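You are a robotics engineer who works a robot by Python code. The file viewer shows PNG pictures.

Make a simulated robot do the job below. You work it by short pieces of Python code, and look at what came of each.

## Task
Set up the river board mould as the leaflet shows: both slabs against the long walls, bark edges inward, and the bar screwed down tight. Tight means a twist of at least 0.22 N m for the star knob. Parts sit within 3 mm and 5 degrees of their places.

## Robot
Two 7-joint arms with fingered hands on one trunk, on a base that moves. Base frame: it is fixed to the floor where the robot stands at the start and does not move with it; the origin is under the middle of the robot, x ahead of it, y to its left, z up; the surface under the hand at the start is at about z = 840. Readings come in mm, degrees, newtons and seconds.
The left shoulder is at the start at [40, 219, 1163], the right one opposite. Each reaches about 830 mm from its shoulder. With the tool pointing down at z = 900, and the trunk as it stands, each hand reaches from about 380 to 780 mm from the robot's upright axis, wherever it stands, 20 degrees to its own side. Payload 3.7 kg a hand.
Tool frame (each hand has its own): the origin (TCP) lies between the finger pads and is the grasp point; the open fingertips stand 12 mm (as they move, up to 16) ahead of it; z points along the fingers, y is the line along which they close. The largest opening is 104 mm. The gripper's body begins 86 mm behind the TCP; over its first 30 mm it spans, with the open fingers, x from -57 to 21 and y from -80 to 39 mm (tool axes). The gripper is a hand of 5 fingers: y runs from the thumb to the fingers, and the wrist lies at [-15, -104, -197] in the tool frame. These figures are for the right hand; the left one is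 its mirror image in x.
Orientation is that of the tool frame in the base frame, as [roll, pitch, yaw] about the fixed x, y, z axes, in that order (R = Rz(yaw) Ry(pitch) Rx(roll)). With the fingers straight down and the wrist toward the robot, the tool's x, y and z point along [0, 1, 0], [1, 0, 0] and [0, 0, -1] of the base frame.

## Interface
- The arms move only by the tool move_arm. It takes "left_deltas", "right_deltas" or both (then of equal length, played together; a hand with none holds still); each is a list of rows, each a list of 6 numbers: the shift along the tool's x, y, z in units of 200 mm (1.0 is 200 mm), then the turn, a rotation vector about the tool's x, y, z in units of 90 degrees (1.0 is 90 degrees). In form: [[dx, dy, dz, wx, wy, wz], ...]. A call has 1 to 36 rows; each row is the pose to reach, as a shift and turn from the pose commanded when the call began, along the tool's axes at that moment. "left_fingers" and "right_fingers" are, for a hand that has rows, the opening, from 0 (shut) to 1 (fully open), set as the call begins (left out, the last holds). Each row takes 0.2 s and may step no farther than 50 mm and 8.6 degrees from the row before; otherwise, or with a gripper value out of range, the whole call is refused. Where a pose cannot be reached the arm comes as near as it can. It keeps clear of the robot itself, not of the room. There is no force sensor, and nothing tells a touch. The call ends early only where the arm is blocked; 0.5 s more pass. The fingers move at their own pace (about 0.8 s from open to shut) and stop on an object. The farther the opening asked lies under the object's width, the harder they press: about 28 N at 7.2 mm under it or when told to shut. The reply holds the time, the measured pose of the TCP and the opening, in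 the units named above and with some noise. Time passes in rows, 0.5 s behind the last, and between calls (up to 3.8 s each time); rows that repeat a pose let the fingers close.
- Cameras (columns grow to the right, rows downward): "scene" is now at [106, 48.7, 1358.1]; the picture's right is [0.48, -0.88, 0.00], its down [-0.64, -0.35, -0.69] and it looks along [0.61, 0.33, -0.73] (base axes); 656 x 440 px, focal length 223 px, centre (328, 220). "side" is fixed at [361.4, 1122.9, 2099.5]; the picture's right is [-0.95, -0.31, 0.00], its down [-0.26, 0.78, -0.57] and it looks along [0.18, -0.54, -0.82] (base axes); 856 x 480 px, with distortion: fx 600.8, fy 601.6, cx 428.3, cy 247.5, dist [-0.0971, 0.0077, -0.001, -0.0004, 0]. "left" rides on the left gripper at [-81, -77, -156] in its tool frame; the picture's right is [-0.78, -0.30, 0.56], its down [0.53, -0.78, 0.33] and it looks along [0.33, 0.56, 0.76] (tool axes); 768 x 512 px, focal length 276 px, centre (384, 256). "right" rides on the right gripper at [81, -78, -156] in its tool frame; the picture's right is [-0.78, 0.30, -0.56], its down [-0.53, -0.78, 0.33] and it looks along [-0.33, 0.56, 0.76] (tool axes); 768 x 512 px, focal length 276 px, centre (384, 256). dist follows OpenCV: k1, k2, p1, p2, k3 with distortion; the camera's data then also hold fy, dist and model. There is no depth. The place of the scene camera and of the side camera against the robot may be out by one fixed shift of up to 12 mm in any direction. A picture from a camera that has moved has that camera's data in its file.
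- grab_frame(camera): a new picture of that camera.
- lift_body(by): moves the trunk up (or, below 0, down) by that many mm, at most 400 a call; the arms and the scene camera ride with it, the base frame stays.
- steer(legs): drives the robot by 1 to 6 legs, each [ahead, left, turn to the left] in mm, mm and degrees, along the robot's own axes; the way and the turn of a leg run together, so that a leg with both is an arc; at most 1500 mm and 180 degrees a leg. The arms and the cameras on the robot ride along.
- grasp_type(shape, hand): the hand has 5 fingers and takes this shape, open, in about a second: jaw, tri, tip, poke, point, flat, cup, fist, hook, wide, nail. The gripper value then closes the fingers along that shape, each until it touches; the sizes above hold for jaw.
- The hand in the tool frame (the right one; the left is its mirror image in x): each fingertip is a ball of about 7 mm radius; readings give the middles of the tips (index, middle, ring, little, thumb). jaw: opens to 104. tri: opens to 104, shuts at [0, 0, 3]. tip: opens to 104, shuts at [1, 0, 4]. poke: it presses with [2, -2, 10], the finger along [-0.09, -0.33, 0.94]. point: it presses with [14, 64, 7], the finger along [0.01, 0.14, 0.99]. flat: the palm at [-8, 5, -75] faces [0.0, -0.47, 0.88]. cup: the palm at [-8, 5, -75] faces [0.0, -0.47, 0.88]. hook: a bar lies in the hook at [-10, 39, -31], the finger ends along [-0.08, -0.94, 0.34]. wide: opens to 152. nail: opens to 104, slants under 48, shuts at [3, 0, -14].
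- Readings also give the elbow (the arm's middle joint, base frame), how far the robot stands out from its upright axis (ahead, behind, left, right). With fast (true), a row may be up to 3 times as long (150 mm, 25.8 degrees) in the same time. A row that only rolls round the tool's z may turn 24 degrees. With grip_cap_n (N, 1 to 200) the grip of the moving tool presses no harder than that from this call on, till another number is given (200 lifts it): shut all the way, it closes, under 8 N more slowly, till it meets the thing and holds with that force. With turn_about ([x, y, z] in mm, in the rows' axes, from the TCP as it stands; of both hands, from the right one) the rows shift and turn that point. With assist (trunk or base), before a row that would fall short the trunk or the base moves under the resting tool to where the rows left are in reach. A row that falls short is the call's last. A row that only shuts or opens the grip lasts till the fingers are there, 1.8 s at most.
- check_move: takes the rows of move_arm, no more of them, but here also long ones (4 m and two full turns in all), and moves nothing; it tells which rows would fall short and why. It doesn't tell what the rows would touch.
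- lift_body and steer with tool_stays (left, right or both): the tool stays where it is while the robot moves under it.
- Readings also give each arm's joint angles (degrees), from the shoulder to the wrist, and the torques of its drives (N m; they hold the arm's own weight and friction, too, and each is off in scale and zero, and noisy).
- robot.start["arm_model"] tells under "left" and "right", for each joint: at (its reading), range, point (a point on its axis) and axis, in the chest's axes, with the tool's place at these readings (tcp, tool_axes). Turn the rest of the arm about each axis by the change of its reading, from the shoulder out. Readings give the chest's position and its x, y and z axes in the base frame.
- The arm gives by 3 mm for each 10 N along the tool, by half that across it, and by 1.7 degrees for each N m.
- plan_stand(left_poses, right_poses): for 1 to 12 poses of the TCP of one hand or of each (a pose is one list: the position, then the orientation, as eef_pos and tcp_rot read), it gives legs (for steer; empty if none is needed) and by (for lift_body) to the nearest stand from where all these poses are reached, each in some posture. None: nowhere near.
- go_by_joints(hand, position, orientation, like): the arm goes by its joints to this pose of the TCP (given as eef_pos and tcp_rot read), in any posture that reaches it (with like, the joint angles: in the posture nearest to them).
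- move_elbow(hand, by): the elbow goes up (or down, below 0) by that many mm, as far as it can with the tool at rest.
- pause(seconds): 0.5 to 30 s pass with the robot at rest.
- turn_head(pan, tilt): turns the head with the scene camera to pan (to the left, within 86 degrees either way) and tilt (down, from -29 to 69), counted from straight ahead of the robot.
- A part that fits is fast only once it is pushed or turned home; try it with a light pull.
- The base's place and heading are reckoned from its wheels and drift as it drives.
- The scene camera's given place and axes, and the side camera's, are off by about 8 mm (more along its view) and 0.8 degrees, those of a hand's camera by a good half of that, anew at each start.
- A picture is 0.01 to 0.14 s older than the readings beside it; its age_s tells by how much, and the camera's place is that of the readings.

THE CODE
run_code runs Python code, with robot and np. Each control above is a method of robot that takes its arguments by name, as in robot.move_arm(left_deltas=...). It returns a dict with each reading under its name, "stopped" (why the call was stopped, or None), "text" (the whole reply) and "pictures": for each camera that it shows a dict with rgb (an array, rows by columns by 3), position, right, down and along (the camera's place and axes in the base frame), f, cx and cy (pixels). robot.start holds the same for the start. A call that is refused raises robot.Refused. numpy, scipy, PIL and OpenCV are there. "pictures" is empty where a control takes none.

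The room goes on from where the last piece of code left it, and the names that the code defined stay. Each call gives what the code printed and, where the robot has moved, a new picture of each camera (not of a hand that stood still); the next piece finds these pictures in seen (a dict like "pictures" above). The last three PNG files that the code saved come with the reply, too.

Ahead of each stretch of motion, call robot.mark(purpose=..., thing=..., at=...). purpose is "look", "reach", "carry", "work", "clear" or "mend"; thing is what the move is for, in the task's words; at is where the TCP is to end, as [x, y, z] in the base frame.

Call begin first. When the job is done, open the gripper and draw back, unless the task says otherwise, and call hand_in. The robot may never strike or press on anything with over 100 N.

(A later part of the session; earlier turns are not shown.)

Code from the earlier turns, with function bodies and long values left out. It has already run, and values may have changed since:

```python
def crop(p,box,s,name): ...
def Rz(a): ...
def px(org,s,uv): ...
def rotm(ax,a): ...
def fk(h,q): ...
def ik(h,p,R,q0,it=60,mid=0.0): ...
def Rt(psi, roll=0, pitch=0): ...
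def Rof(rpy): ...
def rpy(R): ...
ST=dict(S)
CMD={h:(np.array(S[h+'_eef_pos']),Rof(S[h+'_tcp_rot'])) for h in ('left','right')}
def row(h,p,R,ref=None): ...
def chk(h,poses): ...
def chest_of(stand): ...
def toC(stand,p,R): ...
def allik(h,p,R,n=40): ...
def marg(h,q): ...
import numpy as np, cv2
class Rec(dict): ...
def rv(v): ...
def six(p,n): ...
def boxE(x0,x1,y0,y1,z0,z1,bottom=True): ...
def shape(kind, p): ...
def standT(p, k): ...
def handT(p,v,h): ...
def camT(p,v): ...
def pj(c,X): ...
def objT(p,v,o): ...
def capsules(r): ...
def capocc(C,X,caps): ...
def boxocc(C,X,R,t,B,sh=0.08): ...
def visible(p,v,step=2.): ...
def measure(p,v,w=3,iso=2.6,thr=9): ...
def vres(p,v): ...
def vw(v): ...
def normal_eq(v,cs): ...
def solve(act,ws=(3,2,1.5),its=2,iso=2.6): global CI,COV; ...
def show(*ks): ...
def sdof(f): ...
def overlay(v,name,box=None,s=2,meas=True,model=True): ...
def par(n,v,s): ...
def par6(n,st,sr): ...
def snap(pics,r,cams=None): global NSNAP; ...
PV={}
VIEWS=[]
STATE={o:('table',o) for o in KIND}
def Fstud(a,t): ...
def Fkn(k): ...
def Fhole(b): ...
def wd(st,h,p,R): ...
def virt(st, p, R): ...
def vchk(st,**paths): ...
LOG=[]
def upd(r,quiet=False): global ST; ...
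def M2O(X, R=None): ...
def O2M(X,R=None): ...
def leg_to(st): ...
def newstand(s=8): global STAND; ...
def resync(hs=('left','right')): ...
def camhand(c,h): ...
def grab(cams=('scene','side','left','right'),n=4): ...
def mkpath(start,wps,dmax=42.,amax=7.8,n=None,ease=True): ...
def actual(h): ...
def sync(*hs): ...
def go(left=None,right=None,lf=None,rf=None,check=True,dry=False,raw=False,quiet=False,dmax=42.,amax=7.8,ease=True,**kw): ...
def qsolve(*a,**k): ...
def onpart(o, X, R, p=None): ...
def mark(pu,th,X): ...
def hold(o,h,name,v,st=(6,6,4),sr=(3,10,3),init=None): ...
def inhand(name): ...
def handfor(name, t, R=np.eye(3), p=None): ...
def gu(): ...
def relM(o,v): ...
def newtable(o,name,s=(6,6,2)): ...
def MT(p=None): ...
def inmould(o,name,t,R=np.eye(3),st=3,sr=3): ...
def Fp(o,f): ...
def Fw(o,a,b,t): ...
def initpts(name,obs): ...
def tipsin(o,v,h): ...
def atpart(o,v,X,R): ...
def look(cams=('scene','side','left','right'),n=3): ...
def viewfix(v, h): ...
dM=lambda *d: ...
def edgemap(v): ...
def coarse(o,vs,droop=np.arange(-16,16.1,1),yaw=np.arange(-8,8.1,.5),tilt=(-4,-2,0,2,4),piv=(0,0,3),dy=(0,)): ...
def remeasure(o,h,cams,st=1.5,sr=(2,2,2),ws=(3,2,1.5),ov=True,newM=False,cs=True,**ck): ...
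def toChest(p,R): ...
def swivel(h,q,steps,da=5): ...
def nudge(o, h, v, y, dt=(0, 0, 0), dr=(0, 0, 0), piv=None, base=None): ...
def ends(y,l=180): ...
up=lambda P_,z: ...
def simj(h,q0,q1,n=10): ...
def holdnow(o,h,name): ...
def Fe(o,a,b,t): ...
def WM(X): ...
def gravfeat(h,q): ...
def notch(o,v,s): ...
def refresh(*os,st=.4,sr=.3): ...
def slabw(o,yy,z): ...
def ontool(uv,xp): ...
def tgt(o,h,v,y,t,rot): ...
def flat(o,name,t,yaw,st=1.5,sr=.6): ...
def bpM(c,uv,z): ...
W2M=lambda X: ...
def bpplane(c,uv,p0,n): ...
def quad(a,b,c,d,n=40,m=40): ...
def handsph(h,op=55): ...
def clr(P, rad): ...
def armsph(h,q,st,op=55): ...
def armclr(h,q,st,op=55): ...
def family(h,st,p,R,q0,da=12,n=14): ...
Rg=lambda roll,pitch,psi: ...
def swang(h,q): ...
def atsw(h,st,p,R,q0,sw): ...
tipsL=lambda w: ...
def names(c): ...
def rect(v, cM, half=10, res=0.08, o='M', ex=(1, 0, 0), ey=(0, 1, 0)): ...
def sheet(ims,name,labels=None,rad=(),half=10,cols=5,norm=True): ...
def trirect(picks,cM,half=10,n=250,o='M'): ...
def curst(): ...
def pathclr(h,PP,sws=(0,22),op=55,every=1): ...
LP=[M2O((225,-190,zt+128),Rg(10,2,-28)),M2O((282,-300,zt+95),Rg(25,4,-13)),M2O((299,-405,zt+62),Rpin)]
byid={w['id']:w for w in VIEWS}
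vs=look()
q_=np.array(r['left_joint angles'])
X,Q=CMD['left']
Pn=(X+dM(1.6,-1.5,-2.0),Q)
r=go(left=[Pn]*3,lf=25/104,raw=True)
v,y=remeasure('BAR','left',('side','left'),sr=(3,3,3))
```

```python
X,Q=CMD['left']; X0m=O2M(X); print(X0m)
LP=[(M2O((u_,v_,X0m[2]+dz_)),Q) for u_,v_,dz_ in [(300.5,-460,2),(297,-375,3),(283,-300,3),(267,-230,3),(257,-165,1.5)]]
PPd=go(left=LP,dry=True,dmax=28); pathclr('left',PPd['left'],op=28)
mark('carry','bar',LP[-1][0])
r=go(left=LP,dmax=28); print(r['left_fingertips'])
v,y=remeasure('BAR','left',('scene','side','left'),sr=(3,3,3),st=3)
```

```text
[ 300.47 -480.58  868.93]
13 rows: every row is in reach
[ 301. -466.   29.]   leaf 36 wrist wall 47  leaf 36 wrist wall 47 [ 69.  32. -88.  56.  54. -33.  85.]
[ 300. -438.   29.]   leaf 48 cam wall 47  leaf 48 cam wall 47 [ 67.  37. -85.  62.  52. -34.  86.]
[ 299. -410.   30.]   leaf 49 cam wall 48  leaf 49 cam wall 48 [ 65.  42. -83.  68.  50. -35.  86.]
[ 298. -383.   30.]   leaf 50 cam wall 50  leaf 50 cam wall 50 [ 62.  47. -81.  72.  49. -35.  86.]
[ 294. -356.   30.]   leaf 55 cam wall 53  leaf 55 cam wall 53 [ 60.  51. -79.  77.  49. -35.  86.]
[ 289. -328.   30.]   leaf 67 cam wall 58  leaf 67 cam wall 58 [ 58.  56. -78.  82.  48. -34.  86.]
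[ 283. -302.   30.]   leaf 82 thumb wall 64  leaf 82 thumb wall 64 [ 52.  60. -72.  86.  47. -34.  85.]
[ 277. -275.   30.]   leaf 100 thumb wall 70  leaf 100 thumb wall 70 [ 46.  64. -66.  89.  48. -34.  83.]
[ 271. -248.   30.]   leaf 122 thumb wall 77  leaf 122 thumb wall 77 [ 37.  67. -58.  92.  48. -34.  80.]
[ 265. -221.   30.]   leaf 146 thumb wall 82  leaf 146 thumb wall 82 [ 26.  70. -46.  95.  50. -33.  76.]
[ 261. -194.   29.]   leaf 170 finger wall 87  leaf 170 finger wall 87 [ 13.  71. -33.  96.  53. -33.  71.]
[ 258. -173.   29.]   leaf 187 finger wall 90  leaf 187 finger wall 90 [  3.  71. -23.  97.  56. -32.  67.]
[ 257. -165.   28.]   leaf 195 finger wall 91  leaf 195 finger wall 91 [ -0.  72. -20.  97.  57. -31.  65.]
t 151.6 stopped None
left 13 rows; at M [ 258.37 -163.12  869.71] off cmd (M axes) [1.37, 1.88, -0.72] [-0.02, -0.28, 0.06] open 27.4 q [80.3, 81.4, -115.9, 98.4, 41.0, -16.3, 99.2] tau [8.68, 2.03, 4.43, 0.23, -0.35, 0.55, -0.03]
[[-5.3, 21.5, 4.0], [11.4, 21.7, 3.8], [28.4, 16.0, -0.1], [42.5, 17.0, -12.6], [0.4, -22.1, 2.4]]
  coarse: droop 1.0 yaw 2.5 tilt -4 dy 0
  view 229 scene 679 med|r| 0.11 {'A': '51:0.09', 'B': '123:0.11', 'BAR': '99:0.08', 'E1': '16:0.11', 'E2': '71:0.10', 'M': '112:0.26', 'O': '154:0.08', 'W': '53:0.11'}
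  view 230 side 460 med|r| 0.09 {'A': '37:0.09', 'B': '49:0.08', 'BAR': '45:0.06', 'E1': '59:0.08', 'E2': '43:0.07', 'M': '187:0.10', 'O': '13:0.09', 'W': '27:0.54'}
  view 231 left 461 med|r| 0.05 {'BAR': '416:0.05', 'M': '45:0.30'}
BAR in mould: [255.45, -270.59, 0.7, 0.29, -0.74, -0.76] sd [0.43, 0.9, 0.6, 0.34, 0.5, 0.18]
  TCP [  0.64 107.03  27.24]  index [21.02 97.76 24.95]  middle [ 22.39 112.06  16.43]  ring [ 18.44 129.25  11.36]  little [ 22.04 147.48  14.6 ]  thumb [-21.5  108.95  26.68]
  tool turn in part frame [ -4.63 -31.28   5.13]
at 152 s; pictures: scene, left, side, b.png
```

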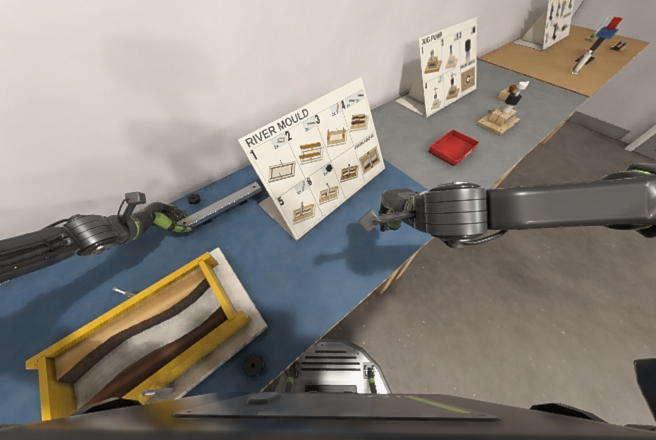

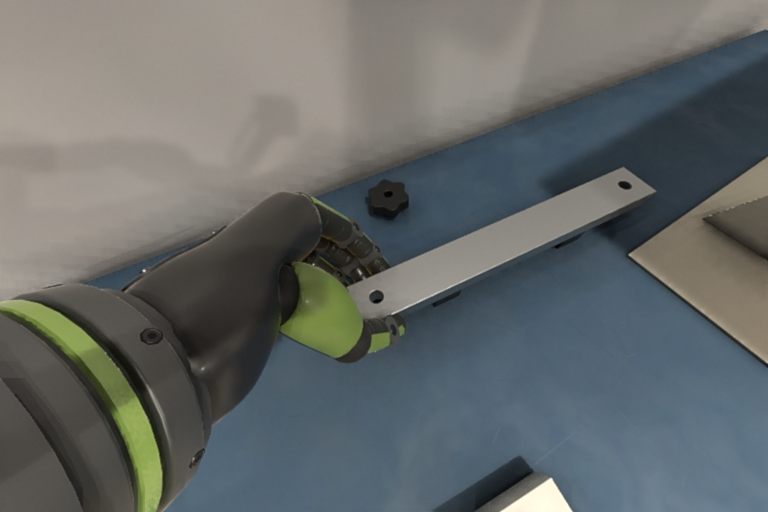

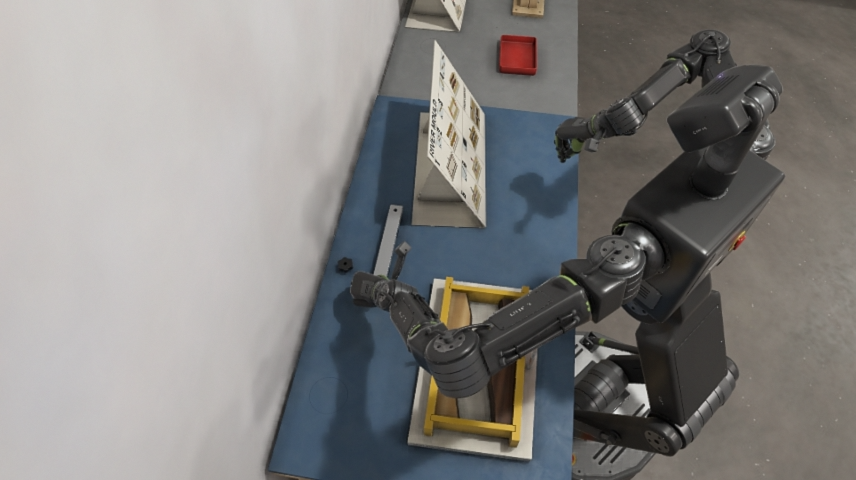

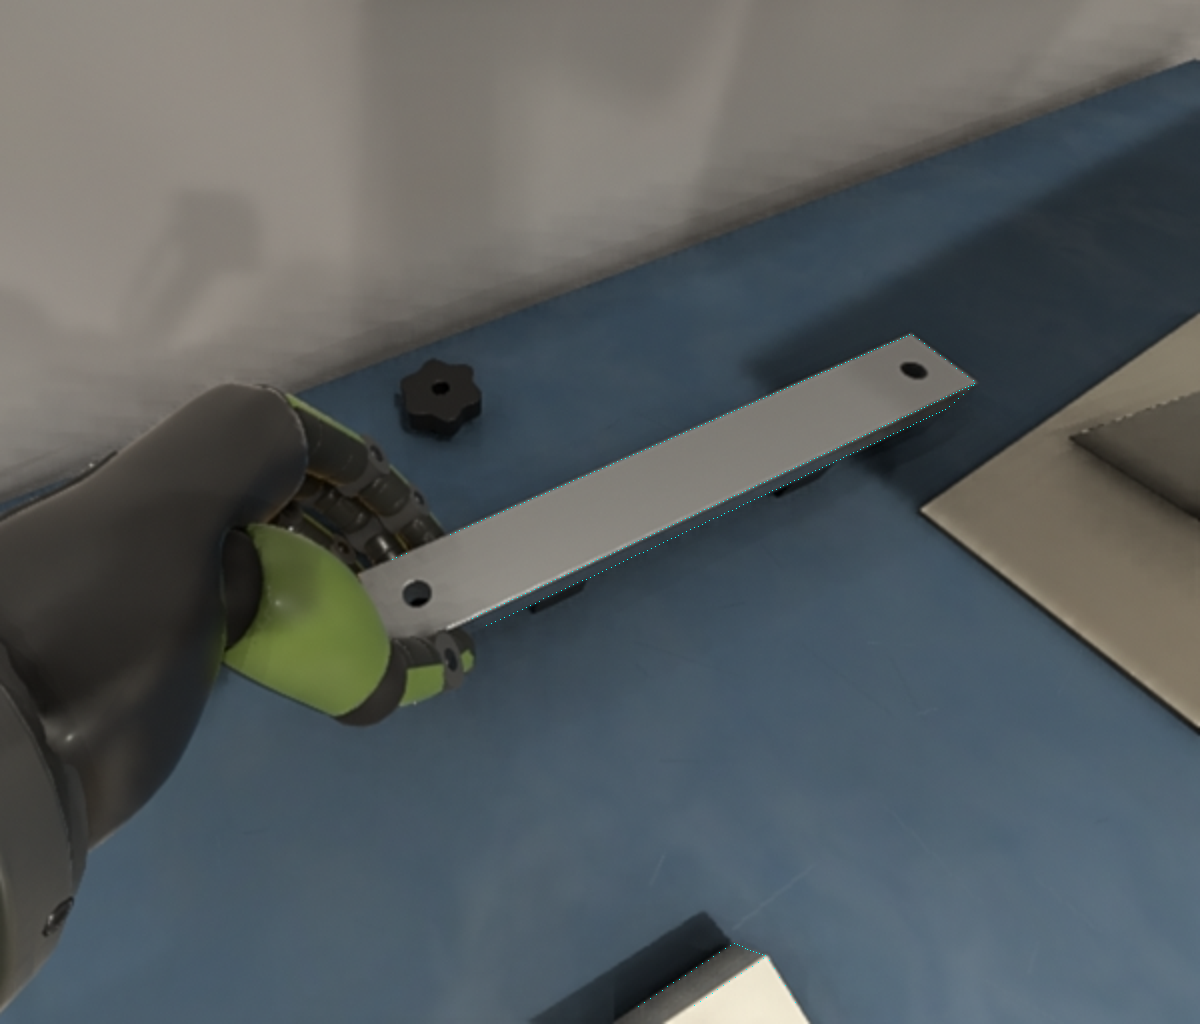

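```python
Ro_,to_=objT(PV,v,'BAR'); par('BAR2x',to_[0],2); par('BAR2y',to_[1],2); par('BAR2a',np.degrees(np.arctan2(Ro_[1,0],Ro_[0,0])),1.5); STATE['BAR']=('table','BAR2')
vf=viewfix(v,'left'); ob=lambda X_,R_:vf(atpart('BAR',dict(v,state=STATE),X_,R_))
X,Q=CMD['left']
gB=ob((-1,-1.5,28.5),Rt(-3.5))
LP=[ob((0,100,32),Rg(28,3.5,-7)),ob((0,55,33),Rg(13,1.5,-5)),gB]
PPd=go(left=LP,dry=True,dmax=26,amax=7); pathclr('left',PPd['left'])
mark('reach','bar',gB[0])
r=go(left=[(X+[0,0,0.5],Q)]*2+PPd['left'],lf=0.5,raw=True)
vs=look(('scene','side','left')); solve(vs); v=vs[2]; relM('BAR',v); tipsin('BAR',v,'left'); q_=np.array(r['left_joint angles']); print(swang('left',q_),armclr('left',q_,curst()))
```

```text
7 rows: every row is in reach
[ 258. -171.   31.]   leaf 188 cam wall 84  leaf 188 cam wall 83 [  7.  73. -26.  99.  52. -35.  70.]
[ 258. -186.   32.]   leaf 153 cam wall 85  leaf 154 cam wall 84 [ 21.  72. -39. 100.  44. -43.  77.]
[ 258. -205.   32.]   leaf 116 cam wall 87  leaf 116 cam wall 86 [ 37.  70. -55. 101.  39. -51.  82.]
[ 257. -226.   32.]   leaf 77 cam wall 88  leaf 78 cam wall 88 [ 50.  65. -70. 100.  37. -59.  85.]
[ 256. -248.   30.]   leaf 43 cam wall 90  leaf 43 cam wall 90 [ 59.  60. -78.  97.  36. -66.  87.]
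[ 256. -265.   29.]   leaf 22 cam wall 92  leaf 22 cam wall 92 [ 63.  55. -83.  95.  36. -70.  88.]
[ 255. -272.   28.]   leaf 16 cam wall 92  leaf 16 cam wall 92 [ 63.  53. -82.  93.  35. -72.  87.]
t 155.3 stopped None
left 9 rows; at M [ 256.45 -271.46  869.34] off cmd (M axes) [1.0, 0.15, -0.34] [-0.14, 0.1, 0.36] open 51.2 q [86.2, 51.5, -115.0, 94.0, 43.3, -62.5, 100.7] tau [12.86, -0.09, 4.31, -0.38, -0.86, 0.05, 0.01]
  view 232 scene 619 med|r| 0.10 {'A': '53:0.10', 'B': '103:0.11', 'BAR': '90:0.07', 'E2': '72:0.09', 'M': '103:0.26', 'O': '145:0.09', 'W': '53:0.10'}
  view 233 side 690 med|r| 0.09 {'A': '73:0.12', 'B': '123:0.08', 'BAR': '32:0.10', 'E1': '64:0.07', 'M': '207:0.07', 'O': '110:0.08', 'W': '81:0.28'}
  view 234 left 292 med|r| 0.13 {'BAR': '292:0.13'}
BAR in mould: [255.24, -270.61, 0.0, 0.0, 0.0, -0.79] sd [0.28, 0.41, 0.0, 0.0, 0.0, 0.12]
  TCP [ 1.24 -0.99 27.41]  index [34.18 -8.2  23.33]  middle [34.41  8.81 23.19]  ring [35.62 25.17 26.86]  little [38.31 39.07 38.32]  thumb [-32.33   0.54  24.9 ]
  tool turn in part frame [-3.13 -0.12  0.16]
19.14109025181448 (np.float64(15.289639174885025), 'cam', np.float64(92.72395188657038), np.float64(182.97237868395416))
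at 155 s; pictures: scene, left, side
```

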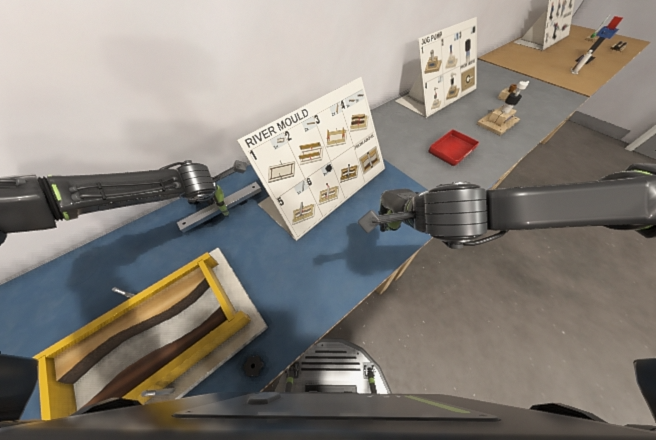

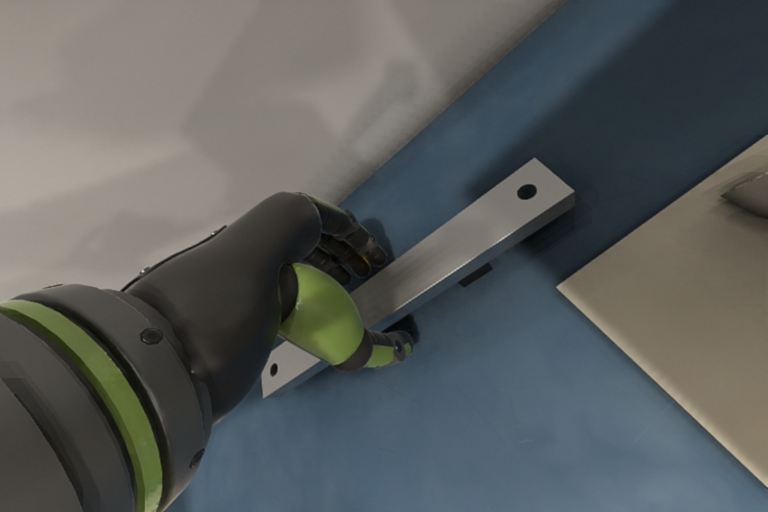

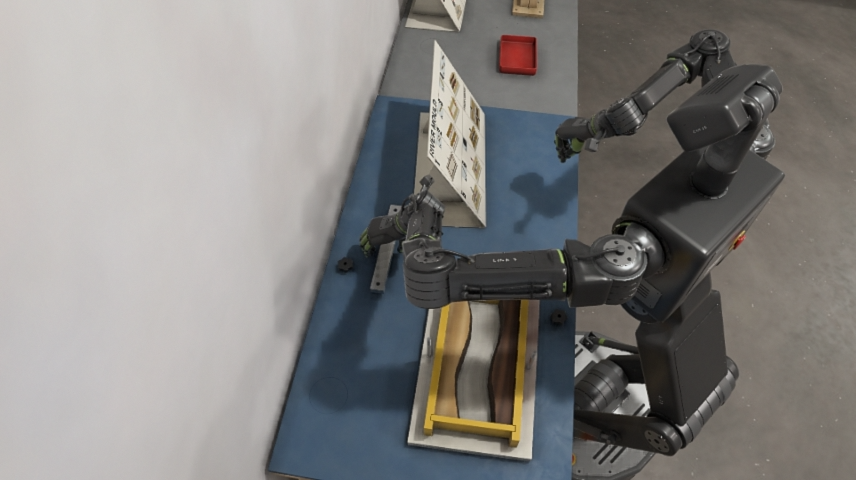

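```python
X,Q=CMD['left']; Pn=(X+dM(-0.8,0,0.8),Q)
mark('reach','bar',Pn[0])
r=go(left=[Pn]*3,lf=24.5/104,raw=True); print(r['left_fingertips'])
holdnow('BAR','left','gBAR1')
v,y=remeasure('BAR','left',('scene','side','left'),sr=(2,2,2),st=1.5)
nm=STATE['BAR'][2]
LP=[handfor(nm,t,Rz(a)) for t,a in [((255,-262,8),-0.8),((253,-228,38),-3),((240,-170,80),-15),((195,-95,112),-42),((110,-30,118),-70),((30,-2,112),-87),((0,0.2,100),-90)]]
PPd=go(left=LP,dry=True,dmax=34,amax=7); pathclr('left',PPd['left'],op=28)
```

```text
t 157.1 stopped None
left 3 rows; at M [ 256.27 -271.22  869.32] off cmd (M axes) [1.54, 0.43, -1.17] [-0.12, 0.13, 0.38] open 29.5 q [86.2, 51.6, -115.0, 94.2, 43.2, -62.6, 100.8] tau [15.29, 0.18, 5.56, 0.28, -1.34, -0.02, 0.05]
[[-4.2, 21.9, 3.1], [11.2, 20.9, 3.0], [27.8, 20.2, 0.1], [42.3, 21.4, -12.5], [-1.3, -19.7, 2.4]]
  coarse: droop -1.0 yaw -3.0 tilt 0 dy 0
  view 235 scene 619 med|r| 0.10 {'A': '55:0.10', 'B': '101:0.10', 'BAR': '90:0.05', 'E2': '72:0.09', 'M': '101:0.20', 'O': '147:0.10', 'W': '53:0.10'}
  view 236 side 694 med|r| 0.09 {'A': '73:0.12', 'B': '123:0.09', 'BAR': '32:0.08', 'E1': '64:0.07', 'M': '207:0.08', 'O': '112:0.09', 'W': '83:0.26'}
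  view 237 left 283 med|r| 0.08 {'BAR': '283:0.08'}
BAR in mould: [256.91, -270.63, 0.86, 0.4, -0.04, 1.58] sd [0.47, 0.45, 0.54, 0.25, 0.43, 0.17]
  TCP [-0.6  -0.4  26.81]  index [20.78 -6.7  23.69]  middle [21.26  8.72 23.65]  ring [22.16 25.34 26.4 ]  little [24.79 39.77 38.87]  thumb [-20.35   0.17  24.48]
  tool turn in part frame [-5.49 -0.52  0.16]
17 rows: every row is in reach
[ 254. -257.   39.]   leaf 24 cam wall 98  leaf 24 cam wall 99 [ 63.  58. -82.  97.  36. -70.  85.]
[ 253. -232.   61.]   leaf 44 cam wall 99  leaf 44 cam wall 99 [ 63.  63. -80. 102.  38. -70.  82.]
[ 249. -207.   82.]   leaf 73 cam wall 100  leaf 73 cam wall 100 [ 60.  69. -74. 107.  41. -68.  76.]
[ 243. -180.  101.]   leaf 112 cam wall 103  leaf 112 cam wall 103 [ 53.  76. -64. 111.  45. -64.  66.]
[ 233. -156.  114.]   leaf 151 cam wall 109 none [ 28.  81. -38. 114.  50. -61.  54.]
[ 223. -135.  125.]  none none [ 28.  81. -38. 114.  50. -61.  54.]
[ 212. -117.  132.]   leaf 222 cam wall 127 none [ 134.   98. -141.  117.   64.  -53.   31.]
[ 199. -100.  138.]   leaf 239 palm wall 139  leaf 239 palm wall 139 [ 118.  102. -125.  118.   72.  -51.   17.]
[183. -83. 140.]   leaf 249 finger wall 155  leaf 249 finger wall 155 [ 110.  105. -116.  119.   81.  -50.    3.]
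[165. -66. 142.]   leaf 259 finger wall 175  leaf 259 finger wall 175 [ 104.  109. -110.  119.   89.  -50.  -10.]
[143. -49. 144.]   leaf 271 finger wall 199  leaf 271 finger wall 199 [ 100.  113. -106.  120.   97.  -51.  -23.]
[120. -35. 144.]   leaf 284 finger wall 226  leaf 284 finger wall 226 [  97.  117. -104.  122.  104.  -54.  -34.]
[ 93. -22. 144.]   leaf 298 finger wall 256  leaf 298 finger wall 256 [  98.  121. -104.  124.  108.  -58.  -44.]
[ 64. -11. 142.]   leaf 311 finger wall 287  leaf 311 finger wall 287 [  96.  125. -103.  126.  112.  -61.  -53.]
[ 32.  -2. 139.]   leaf 320 finger wall 309  leaf 320 finger wall 309 [  98.  130. -104.  129.  112.  -65.  -59.]
[  9.   1. 131.]   leaf 324 finger wall 328  leaf 324 finger wall 328 [  98.  133. -107.  132.  111.  -67.  -62.]
[ -0.   1. 127.]   leaf 326 finger wall 336  leaf 326 finger wall 336 [  99.  135. -108.  133.  110.  -67.  -63.]
at 157 s; pictures: scene, left, side, b.png
```

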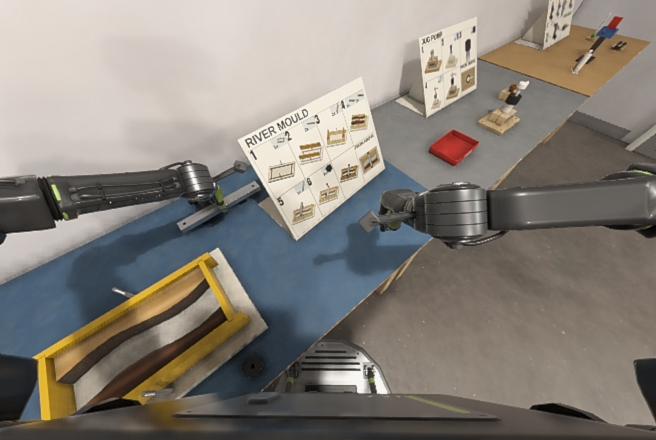

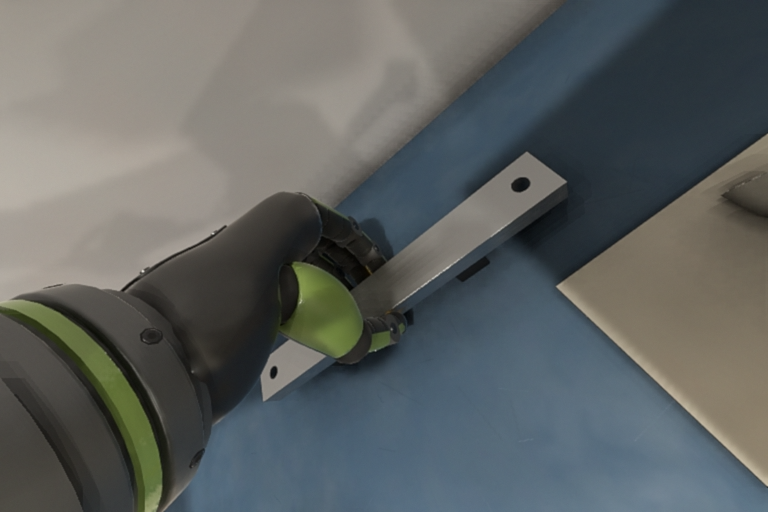

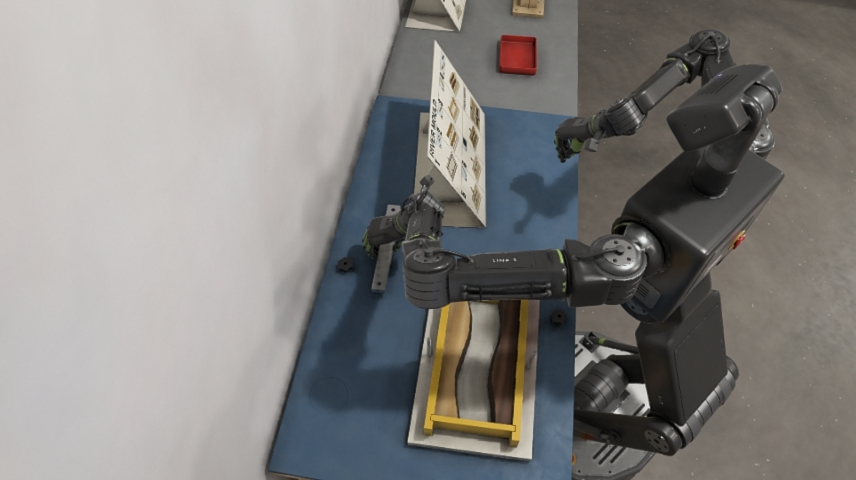

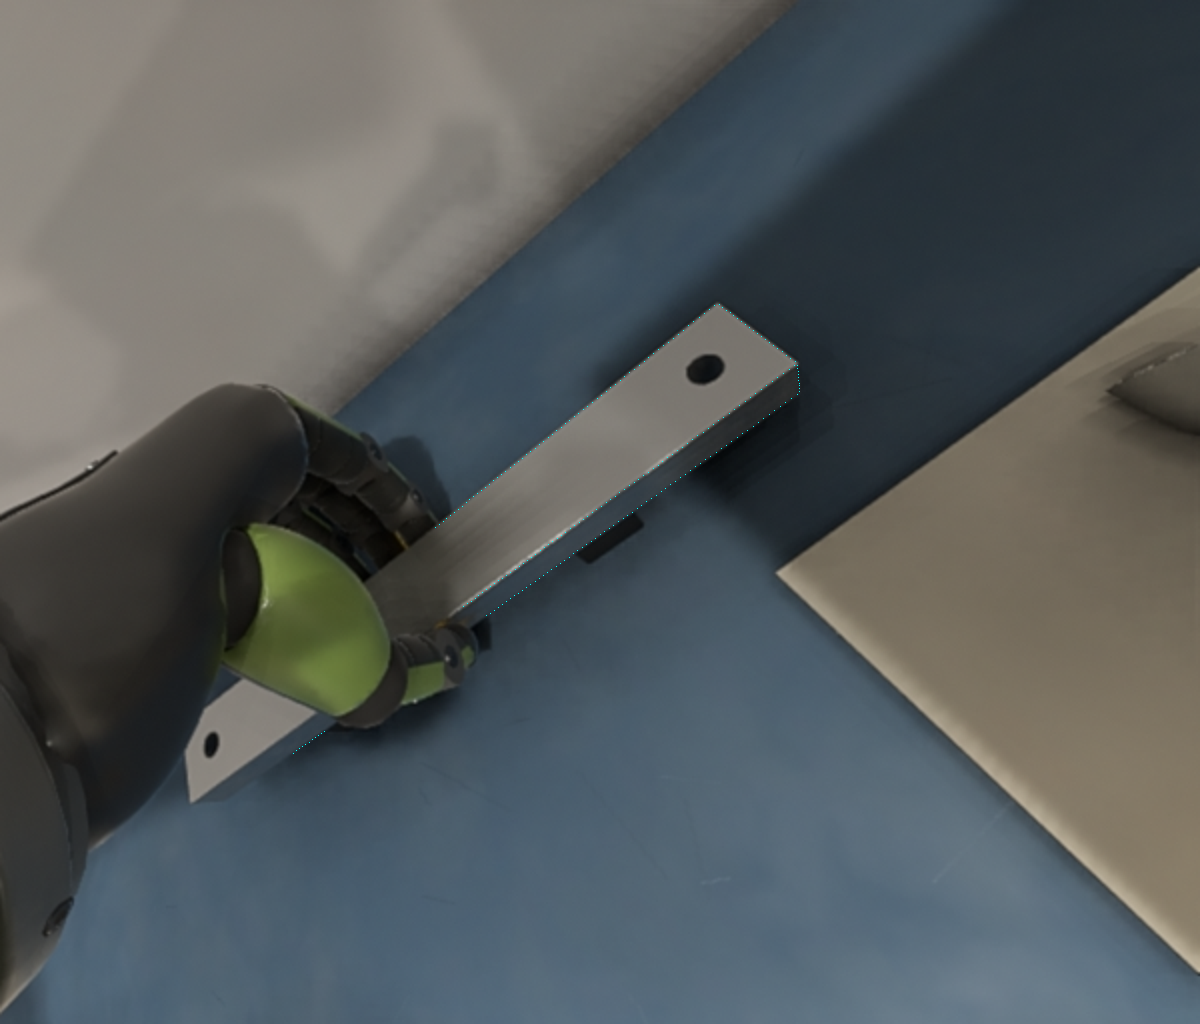

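```python
LP=[handfor(nm,t,Rz(a)) for t,a in [((256,-262,8),1.4),((254,-228,40),-2),((240,-170,84),-15),((195,-95,118),-42),((110,-30,125),-70),((35,-2,120),-87),((0,0.25,101),-90)]]
mark('carry','bar',LP[-1][0])
r=go(left=LP,dmax=34,amax=7); print(r['left_fingertips'])
v,y=remeasure('BAR','left',('scene','side','left'),sr=(2,2,2),st=1.5)
```

```text
t 161.8 stopped None
left 17 rows; at M [ -1.15  -0.11 970.3 ] off cmd (M axes) [-0.75, -0.97, 0.85] [0.04, 0.0, 0.34] open 24.2 q [104.1, 135.6, -109.1, 133.7, 108.1, -70.6, -60.5] tau [-3.81, -2.06, 2.38, 1.35, 0.34, 0.29, 0.01]
[[-5.9, 15.4, 2.7], [10.6, 18.8, 3.3], [27.4, 19.1, 0.0], [43.0, 19.5, -12.1], [0.1, -15.7, 1.7]]
  coarse: droop 8.0 yaw 3.0 tilt 4 dy 0
  view 238 scene 511 med|r| 0.12 {'A': '55:0.09', 'B': '64:0.08', 'BAR': '45:0.45', 'E1': '16:0.14', 'E2': '71:0.11', 'M': '105:0.24', 'O': '113:0.09', 'W': '42:0.10'}
  view 239 side 616 med|r| 0.10 {'A': '35:0.11', 'B': '122:0.10', 'BAR': '16:0.61', 'E1': '60:0.08', 'E2': '65:0.07', 'M': '238:0.10', 'O': '58:0.09', 'W': '22:0.39'}
  view 240 left 928 med|r| 0.16 {'A': '193:0.13', 'B': '101:0.15', 'BAR': '84:0.49', 'E1': '17:0.20', 'E2': '91:0.07', 'M': '166:0.11', 'O': '197:0.21', 'W': '79:0.36'}
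BAR in mould: [1.6, -1.39, 102.28, 3.35, -7.47, -3.4] sd [0.2, 0.47, 0.44, 0.89, 0.24, 0.13]
  TCP [-2.85  0.05 28.16]  index [12.47 -6.55 27.23]  middle [16.45  9.61 24.62]  ring [17.13 26.69 25.63]  little [17.37 43.79 35.52]  thumb [-18.42   0.33  25.51]
  tool turn in part frame [-1.96 -7.76 -3.54]
at 162 s; pictures: scene, left, side, b.png
```

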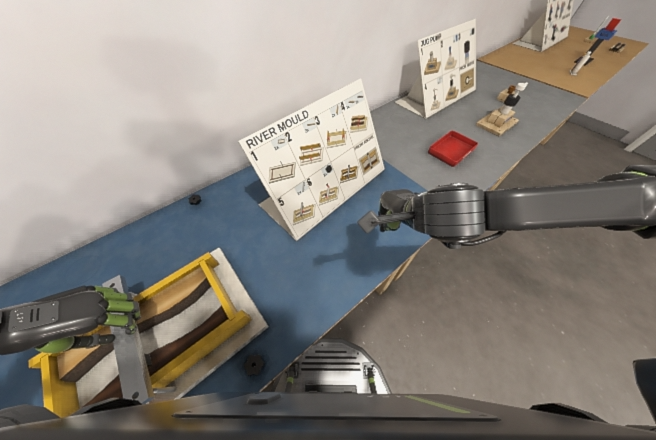

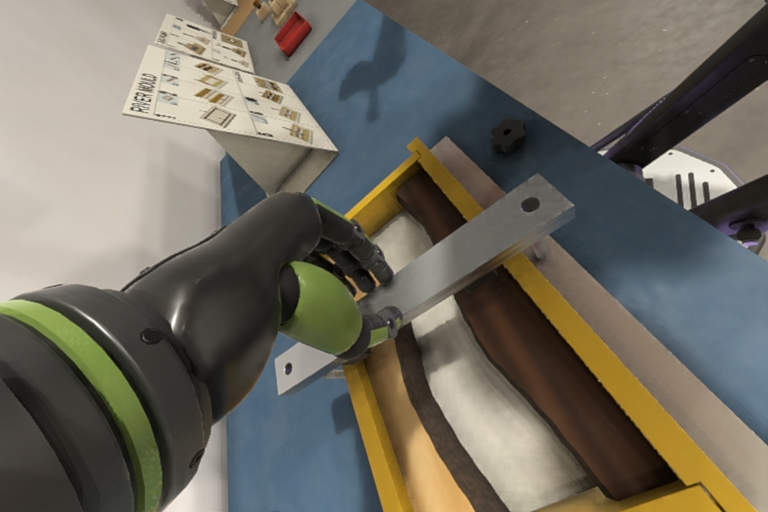

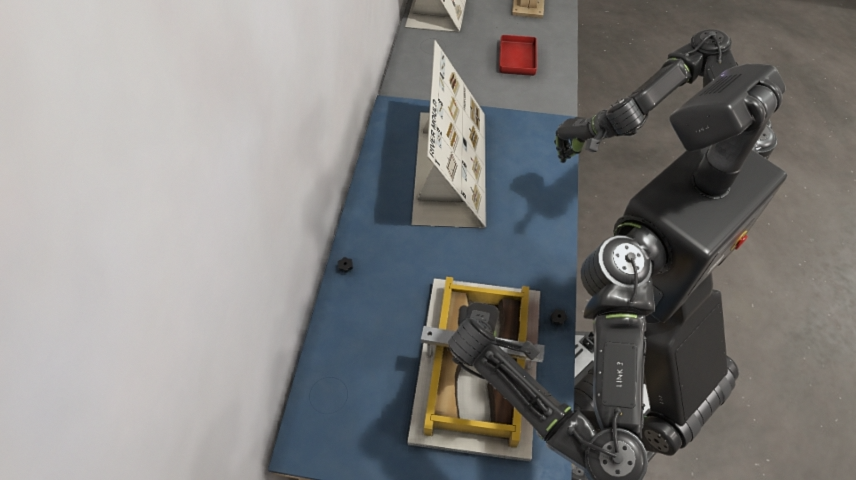

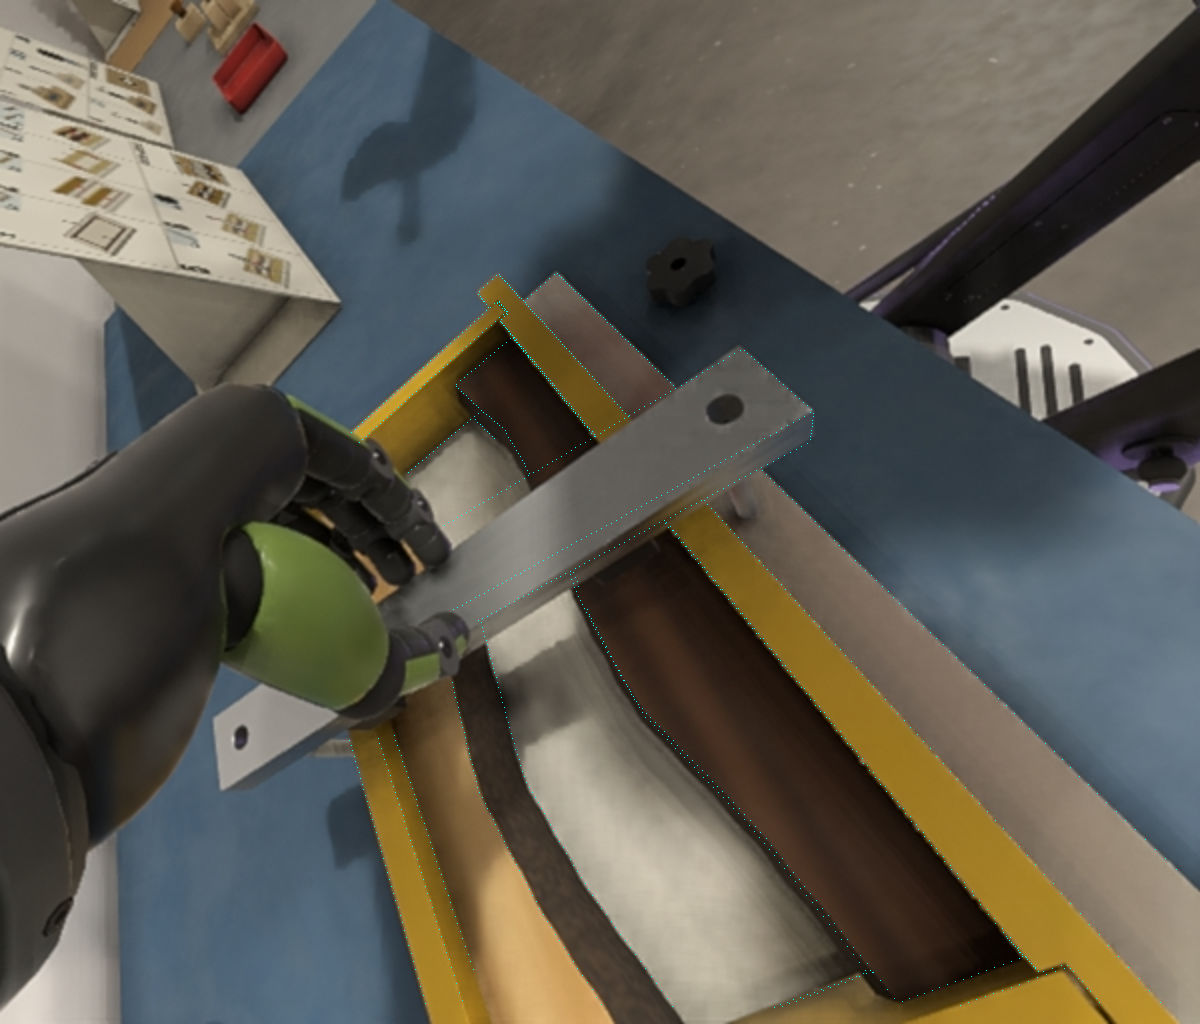

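```python
vsb=VIEWS[-3:]; print([w['cam'] for w in vsb])
crop(vsb[2]['c'],(470,160,600,280),8,'b.png'); crop(vsb[2]['c'],(260,250,430,410),6,'c.png'); crop(vsb[1]['c'],(410,310,560,380),8,'d.png')
```

```text
['scene', 'side', 'left']
at 162 s; pictures: b.png, c.png, d.png
```

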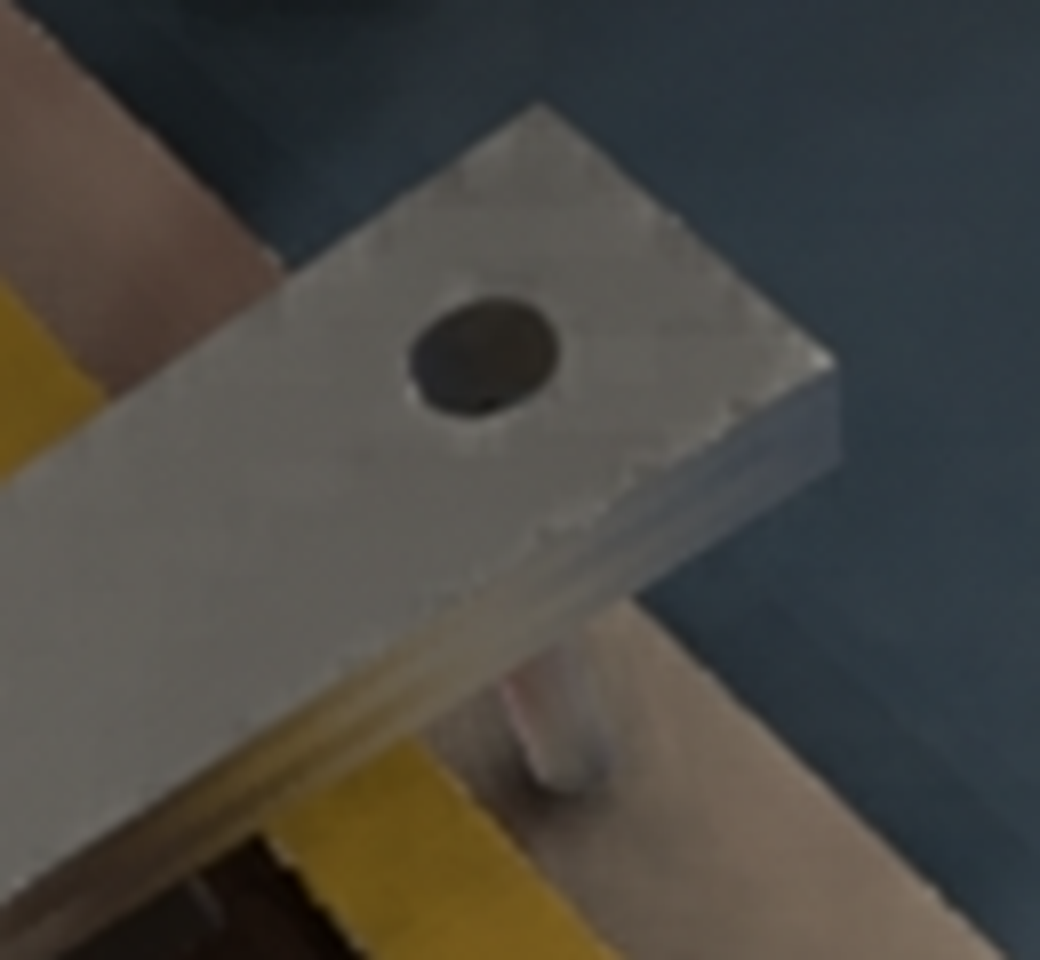

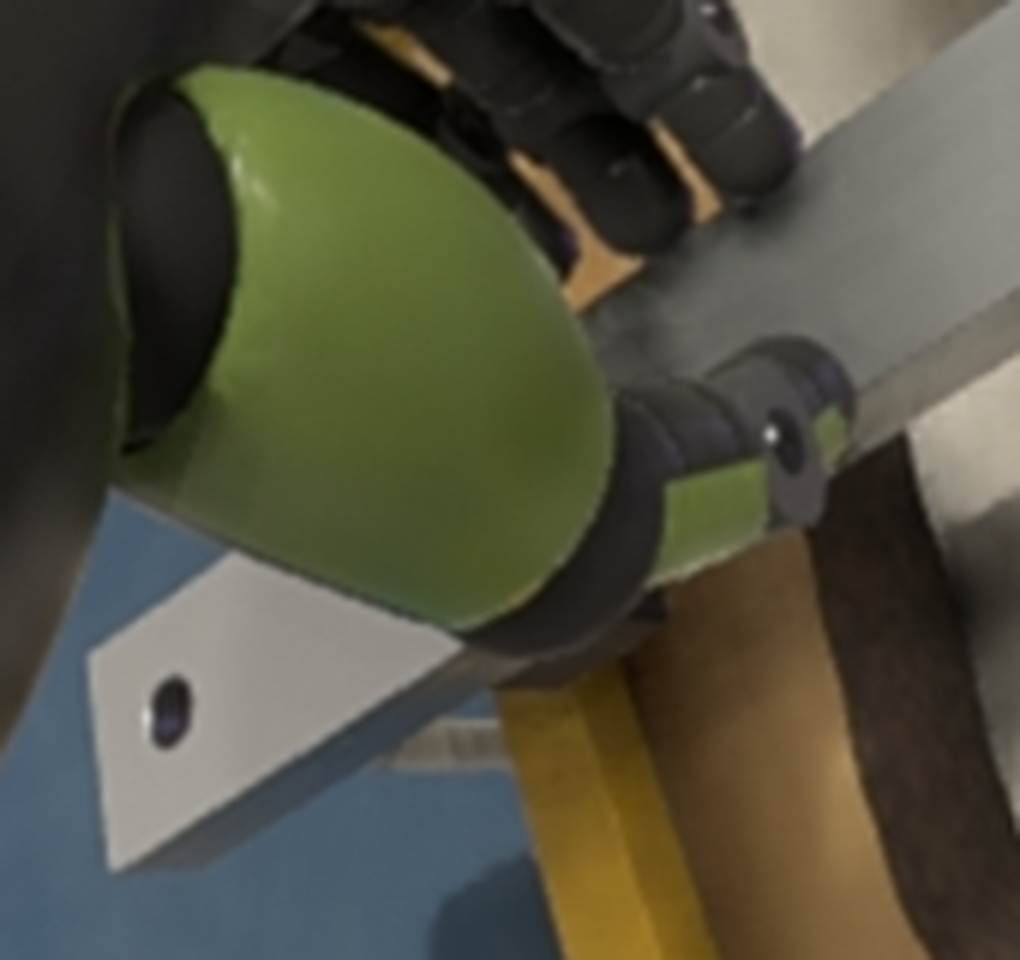

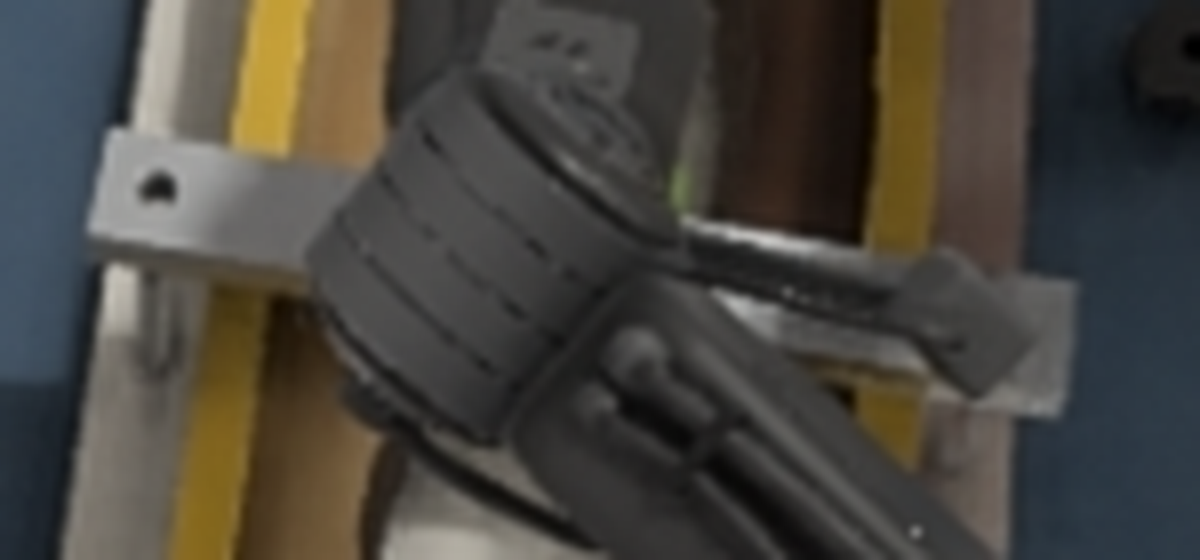

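```python
from scipy.optimize import least_squares
def pjM(w,Xm):
    Ro,to=objT(PV,w,'M'); uv=pj(camT(PV,w),np.atleast_2d(np.array(Xm,float))@Ro.T+to); return uv[0] if isinstance(uv,tuple) else uv
hl,hw,hh=PV['barl']/2,PV['barw']/2,PV['barh']
OB=[(vsb[2],px((470,160),8,p_)-.5,X_) for p_,X_ in [((541,100),(hw,-hl,hh)),((836,360),(-hw,-hl,hh)),((484,357),(0,-111.8,hh)),((842,460),(-hw,-hl,hh-15.6))]]
OB+=[(vsb[2],px((260,250),6,p_)-.5,X_) for p_,X_ in [((88,657),(hw,hl,hh)),((112,872),(-hw,hl,hh)),((171,712),(0,111.8,hh))]]
OB+=[(vsb[1],px((410,310),8,p_)-.5,X_) for p_,X_ in [((108,127),(hw,hl,hh)),((88,232),(-hw,hl,hh)),((157,188),(0,111.8,hh)),((1076,281),(hw,-hl,hh))]]
def fres(x): return np.concatenate([pjM(w,rv(x[3:])@Rz(-90)@np.array(X_)+x[:3])[0]-uv for w,uv,X_ in OB])
so=least_squares(fres,[0,0,88,0,0,0]); print(so.x,so.fun.round(1))
inmould('BAR','BARm0_',so.x[:3],rv(so.x[3:])@Rz(-90),st=1.5,sr=1.5)
for w in vsb: w['state']=dict(STATE)
solve(vsb); v=vsb[2]; y=relM('BAR',v); tipsin('BAR',v,'left')
def holes(v):
    Ro,to=objT(PV,v,'BAR'); Rm,tm=objT(PV,v,'M')
    for n_,s_ in(('near',-1),('far',1)): print(n_,'hole bottom',Rm.T@(Ro@[0,s_*111.8,hh-15.6]+to-tm),'top',Rm.T@(Ro@[0,s_*111.8,hh]+to-tm))
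holes(v); overlay(v,'b.png',(250,140,620,430),3.4,meas=False)
print(ST['left_joint torques'],[L_['left_joint torques'] for L_ in LOG[-3:]]); print(r['text'][:600])
```

```text
[-0.82  0.01 88.55  0.31  0.43 -2.46] [ 0.1 -0.2 -0.   0.1 -0.7  0.3  0.1 -0.  -0.  -0.2 -0.2  0.2  0.  -0.1  0.6  0.1  0.2  0.3  0.6  0.4  0.5  0.4]
  view 238 scene 528 med|r| 0.11 {'A': '53:0.09', 'B': '65:0.09', 'BAR': '62:0.09', 'E1': '17:0.12', 'E2': '71:0.11', 'M': '105:0.26', 'O': '113:0.09', 'W': '42:0.10'}
  view 239 side 619 med|r| 0.10 {'A': '35:0.11', 'B': '125:0.09', 'BAR': '16:0.16', 'E1': '61:0.08', 'E2': '65:0.07', 'M': '238:0.10', 'O': '57:0.08', 'W': '22:0.40'}
  view 240 left 1091 med|r| 0.13 {'A': '192:0.13', 'B': '102:0.14', 'BAR': '256:0.08', 'E1': '18:0.15', 'E2': '90:0.07', 'M': '166:0.13', 'O': '192:0.19', 'W': '75:0.36'}
BAR in mould: [-0.81, 1.11, 88.36, 0.72, 0.03, -2.21] sd [0.15, 0.29, 0.27, 0.48, 0.15, 0.09]
  TCP [ 0.38 -1.11 42.11]  index [15.48 -7.8  39.58]  middle [19.71  8.51 38.89]  ring [20.83 25.29 42.08]  little [21.91 40.94 54.07]  thumb [-15.28  -0.24  40.27]
  tool turn in part frame [-2.88 -0.41 -0.49]
near hole bottom [-112.52    5.2   106.27] top [-112.52    5.01  121.87]
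far hole bottom [110.91  -3.43 106.1 ] top [110.92  -3.63 121.7 ]
[-3.81, -2.06, 2.38, 1.35, 0.34, 0.29, 0.01] [[12.86, -0.09, 4.31, -0.38, -0.86, 0.05, 0.01], [15.29, 0.18, 5.56, 0.28, -1.34, -0.02, 0.05], [-3.81, -2.06, 2.38, 1.35, 0.34, 0.29, 0.01]]
time_s: 161.8
left_eef_pos: [430.0, 577.6, 971.4]
left_tcp_rot: [-179.8, 0.3, 5.3]
left_opening: 24.2
left_shape: jaw
left_fingertips: [[-5.9, 15.4, 2.7], [10.6, 18.8, 3.3], [27.4, 19.1, 0.0], [43.0, 19.5, -12.1], [0.1, -15.7, 1.7]]
left_joint angles: [104.1, 135.6, -109.1, 133.7, 108.1, -70.6, -60.5]
left_joint torques: [-3.81, -2.06, 2.38, 1.35, 0.34, 0.29, 0.01]
left_elbow: [171.4, 810.3, 1172.7]
right_eef_pos: [365.2, 33.7, 985.2]
right_tcp_rot: [-179.9, 0.1, 68.8]
right_opening: 0.0
right_shape: jaw
right_fingertips: [[6.7, 1.2, 3.1], [-10.8, 2.3, 2.8], [-26.7, 3.8, 1.7], [-43.0, 5.8, -12
at 162 s; pictures: b.png
```

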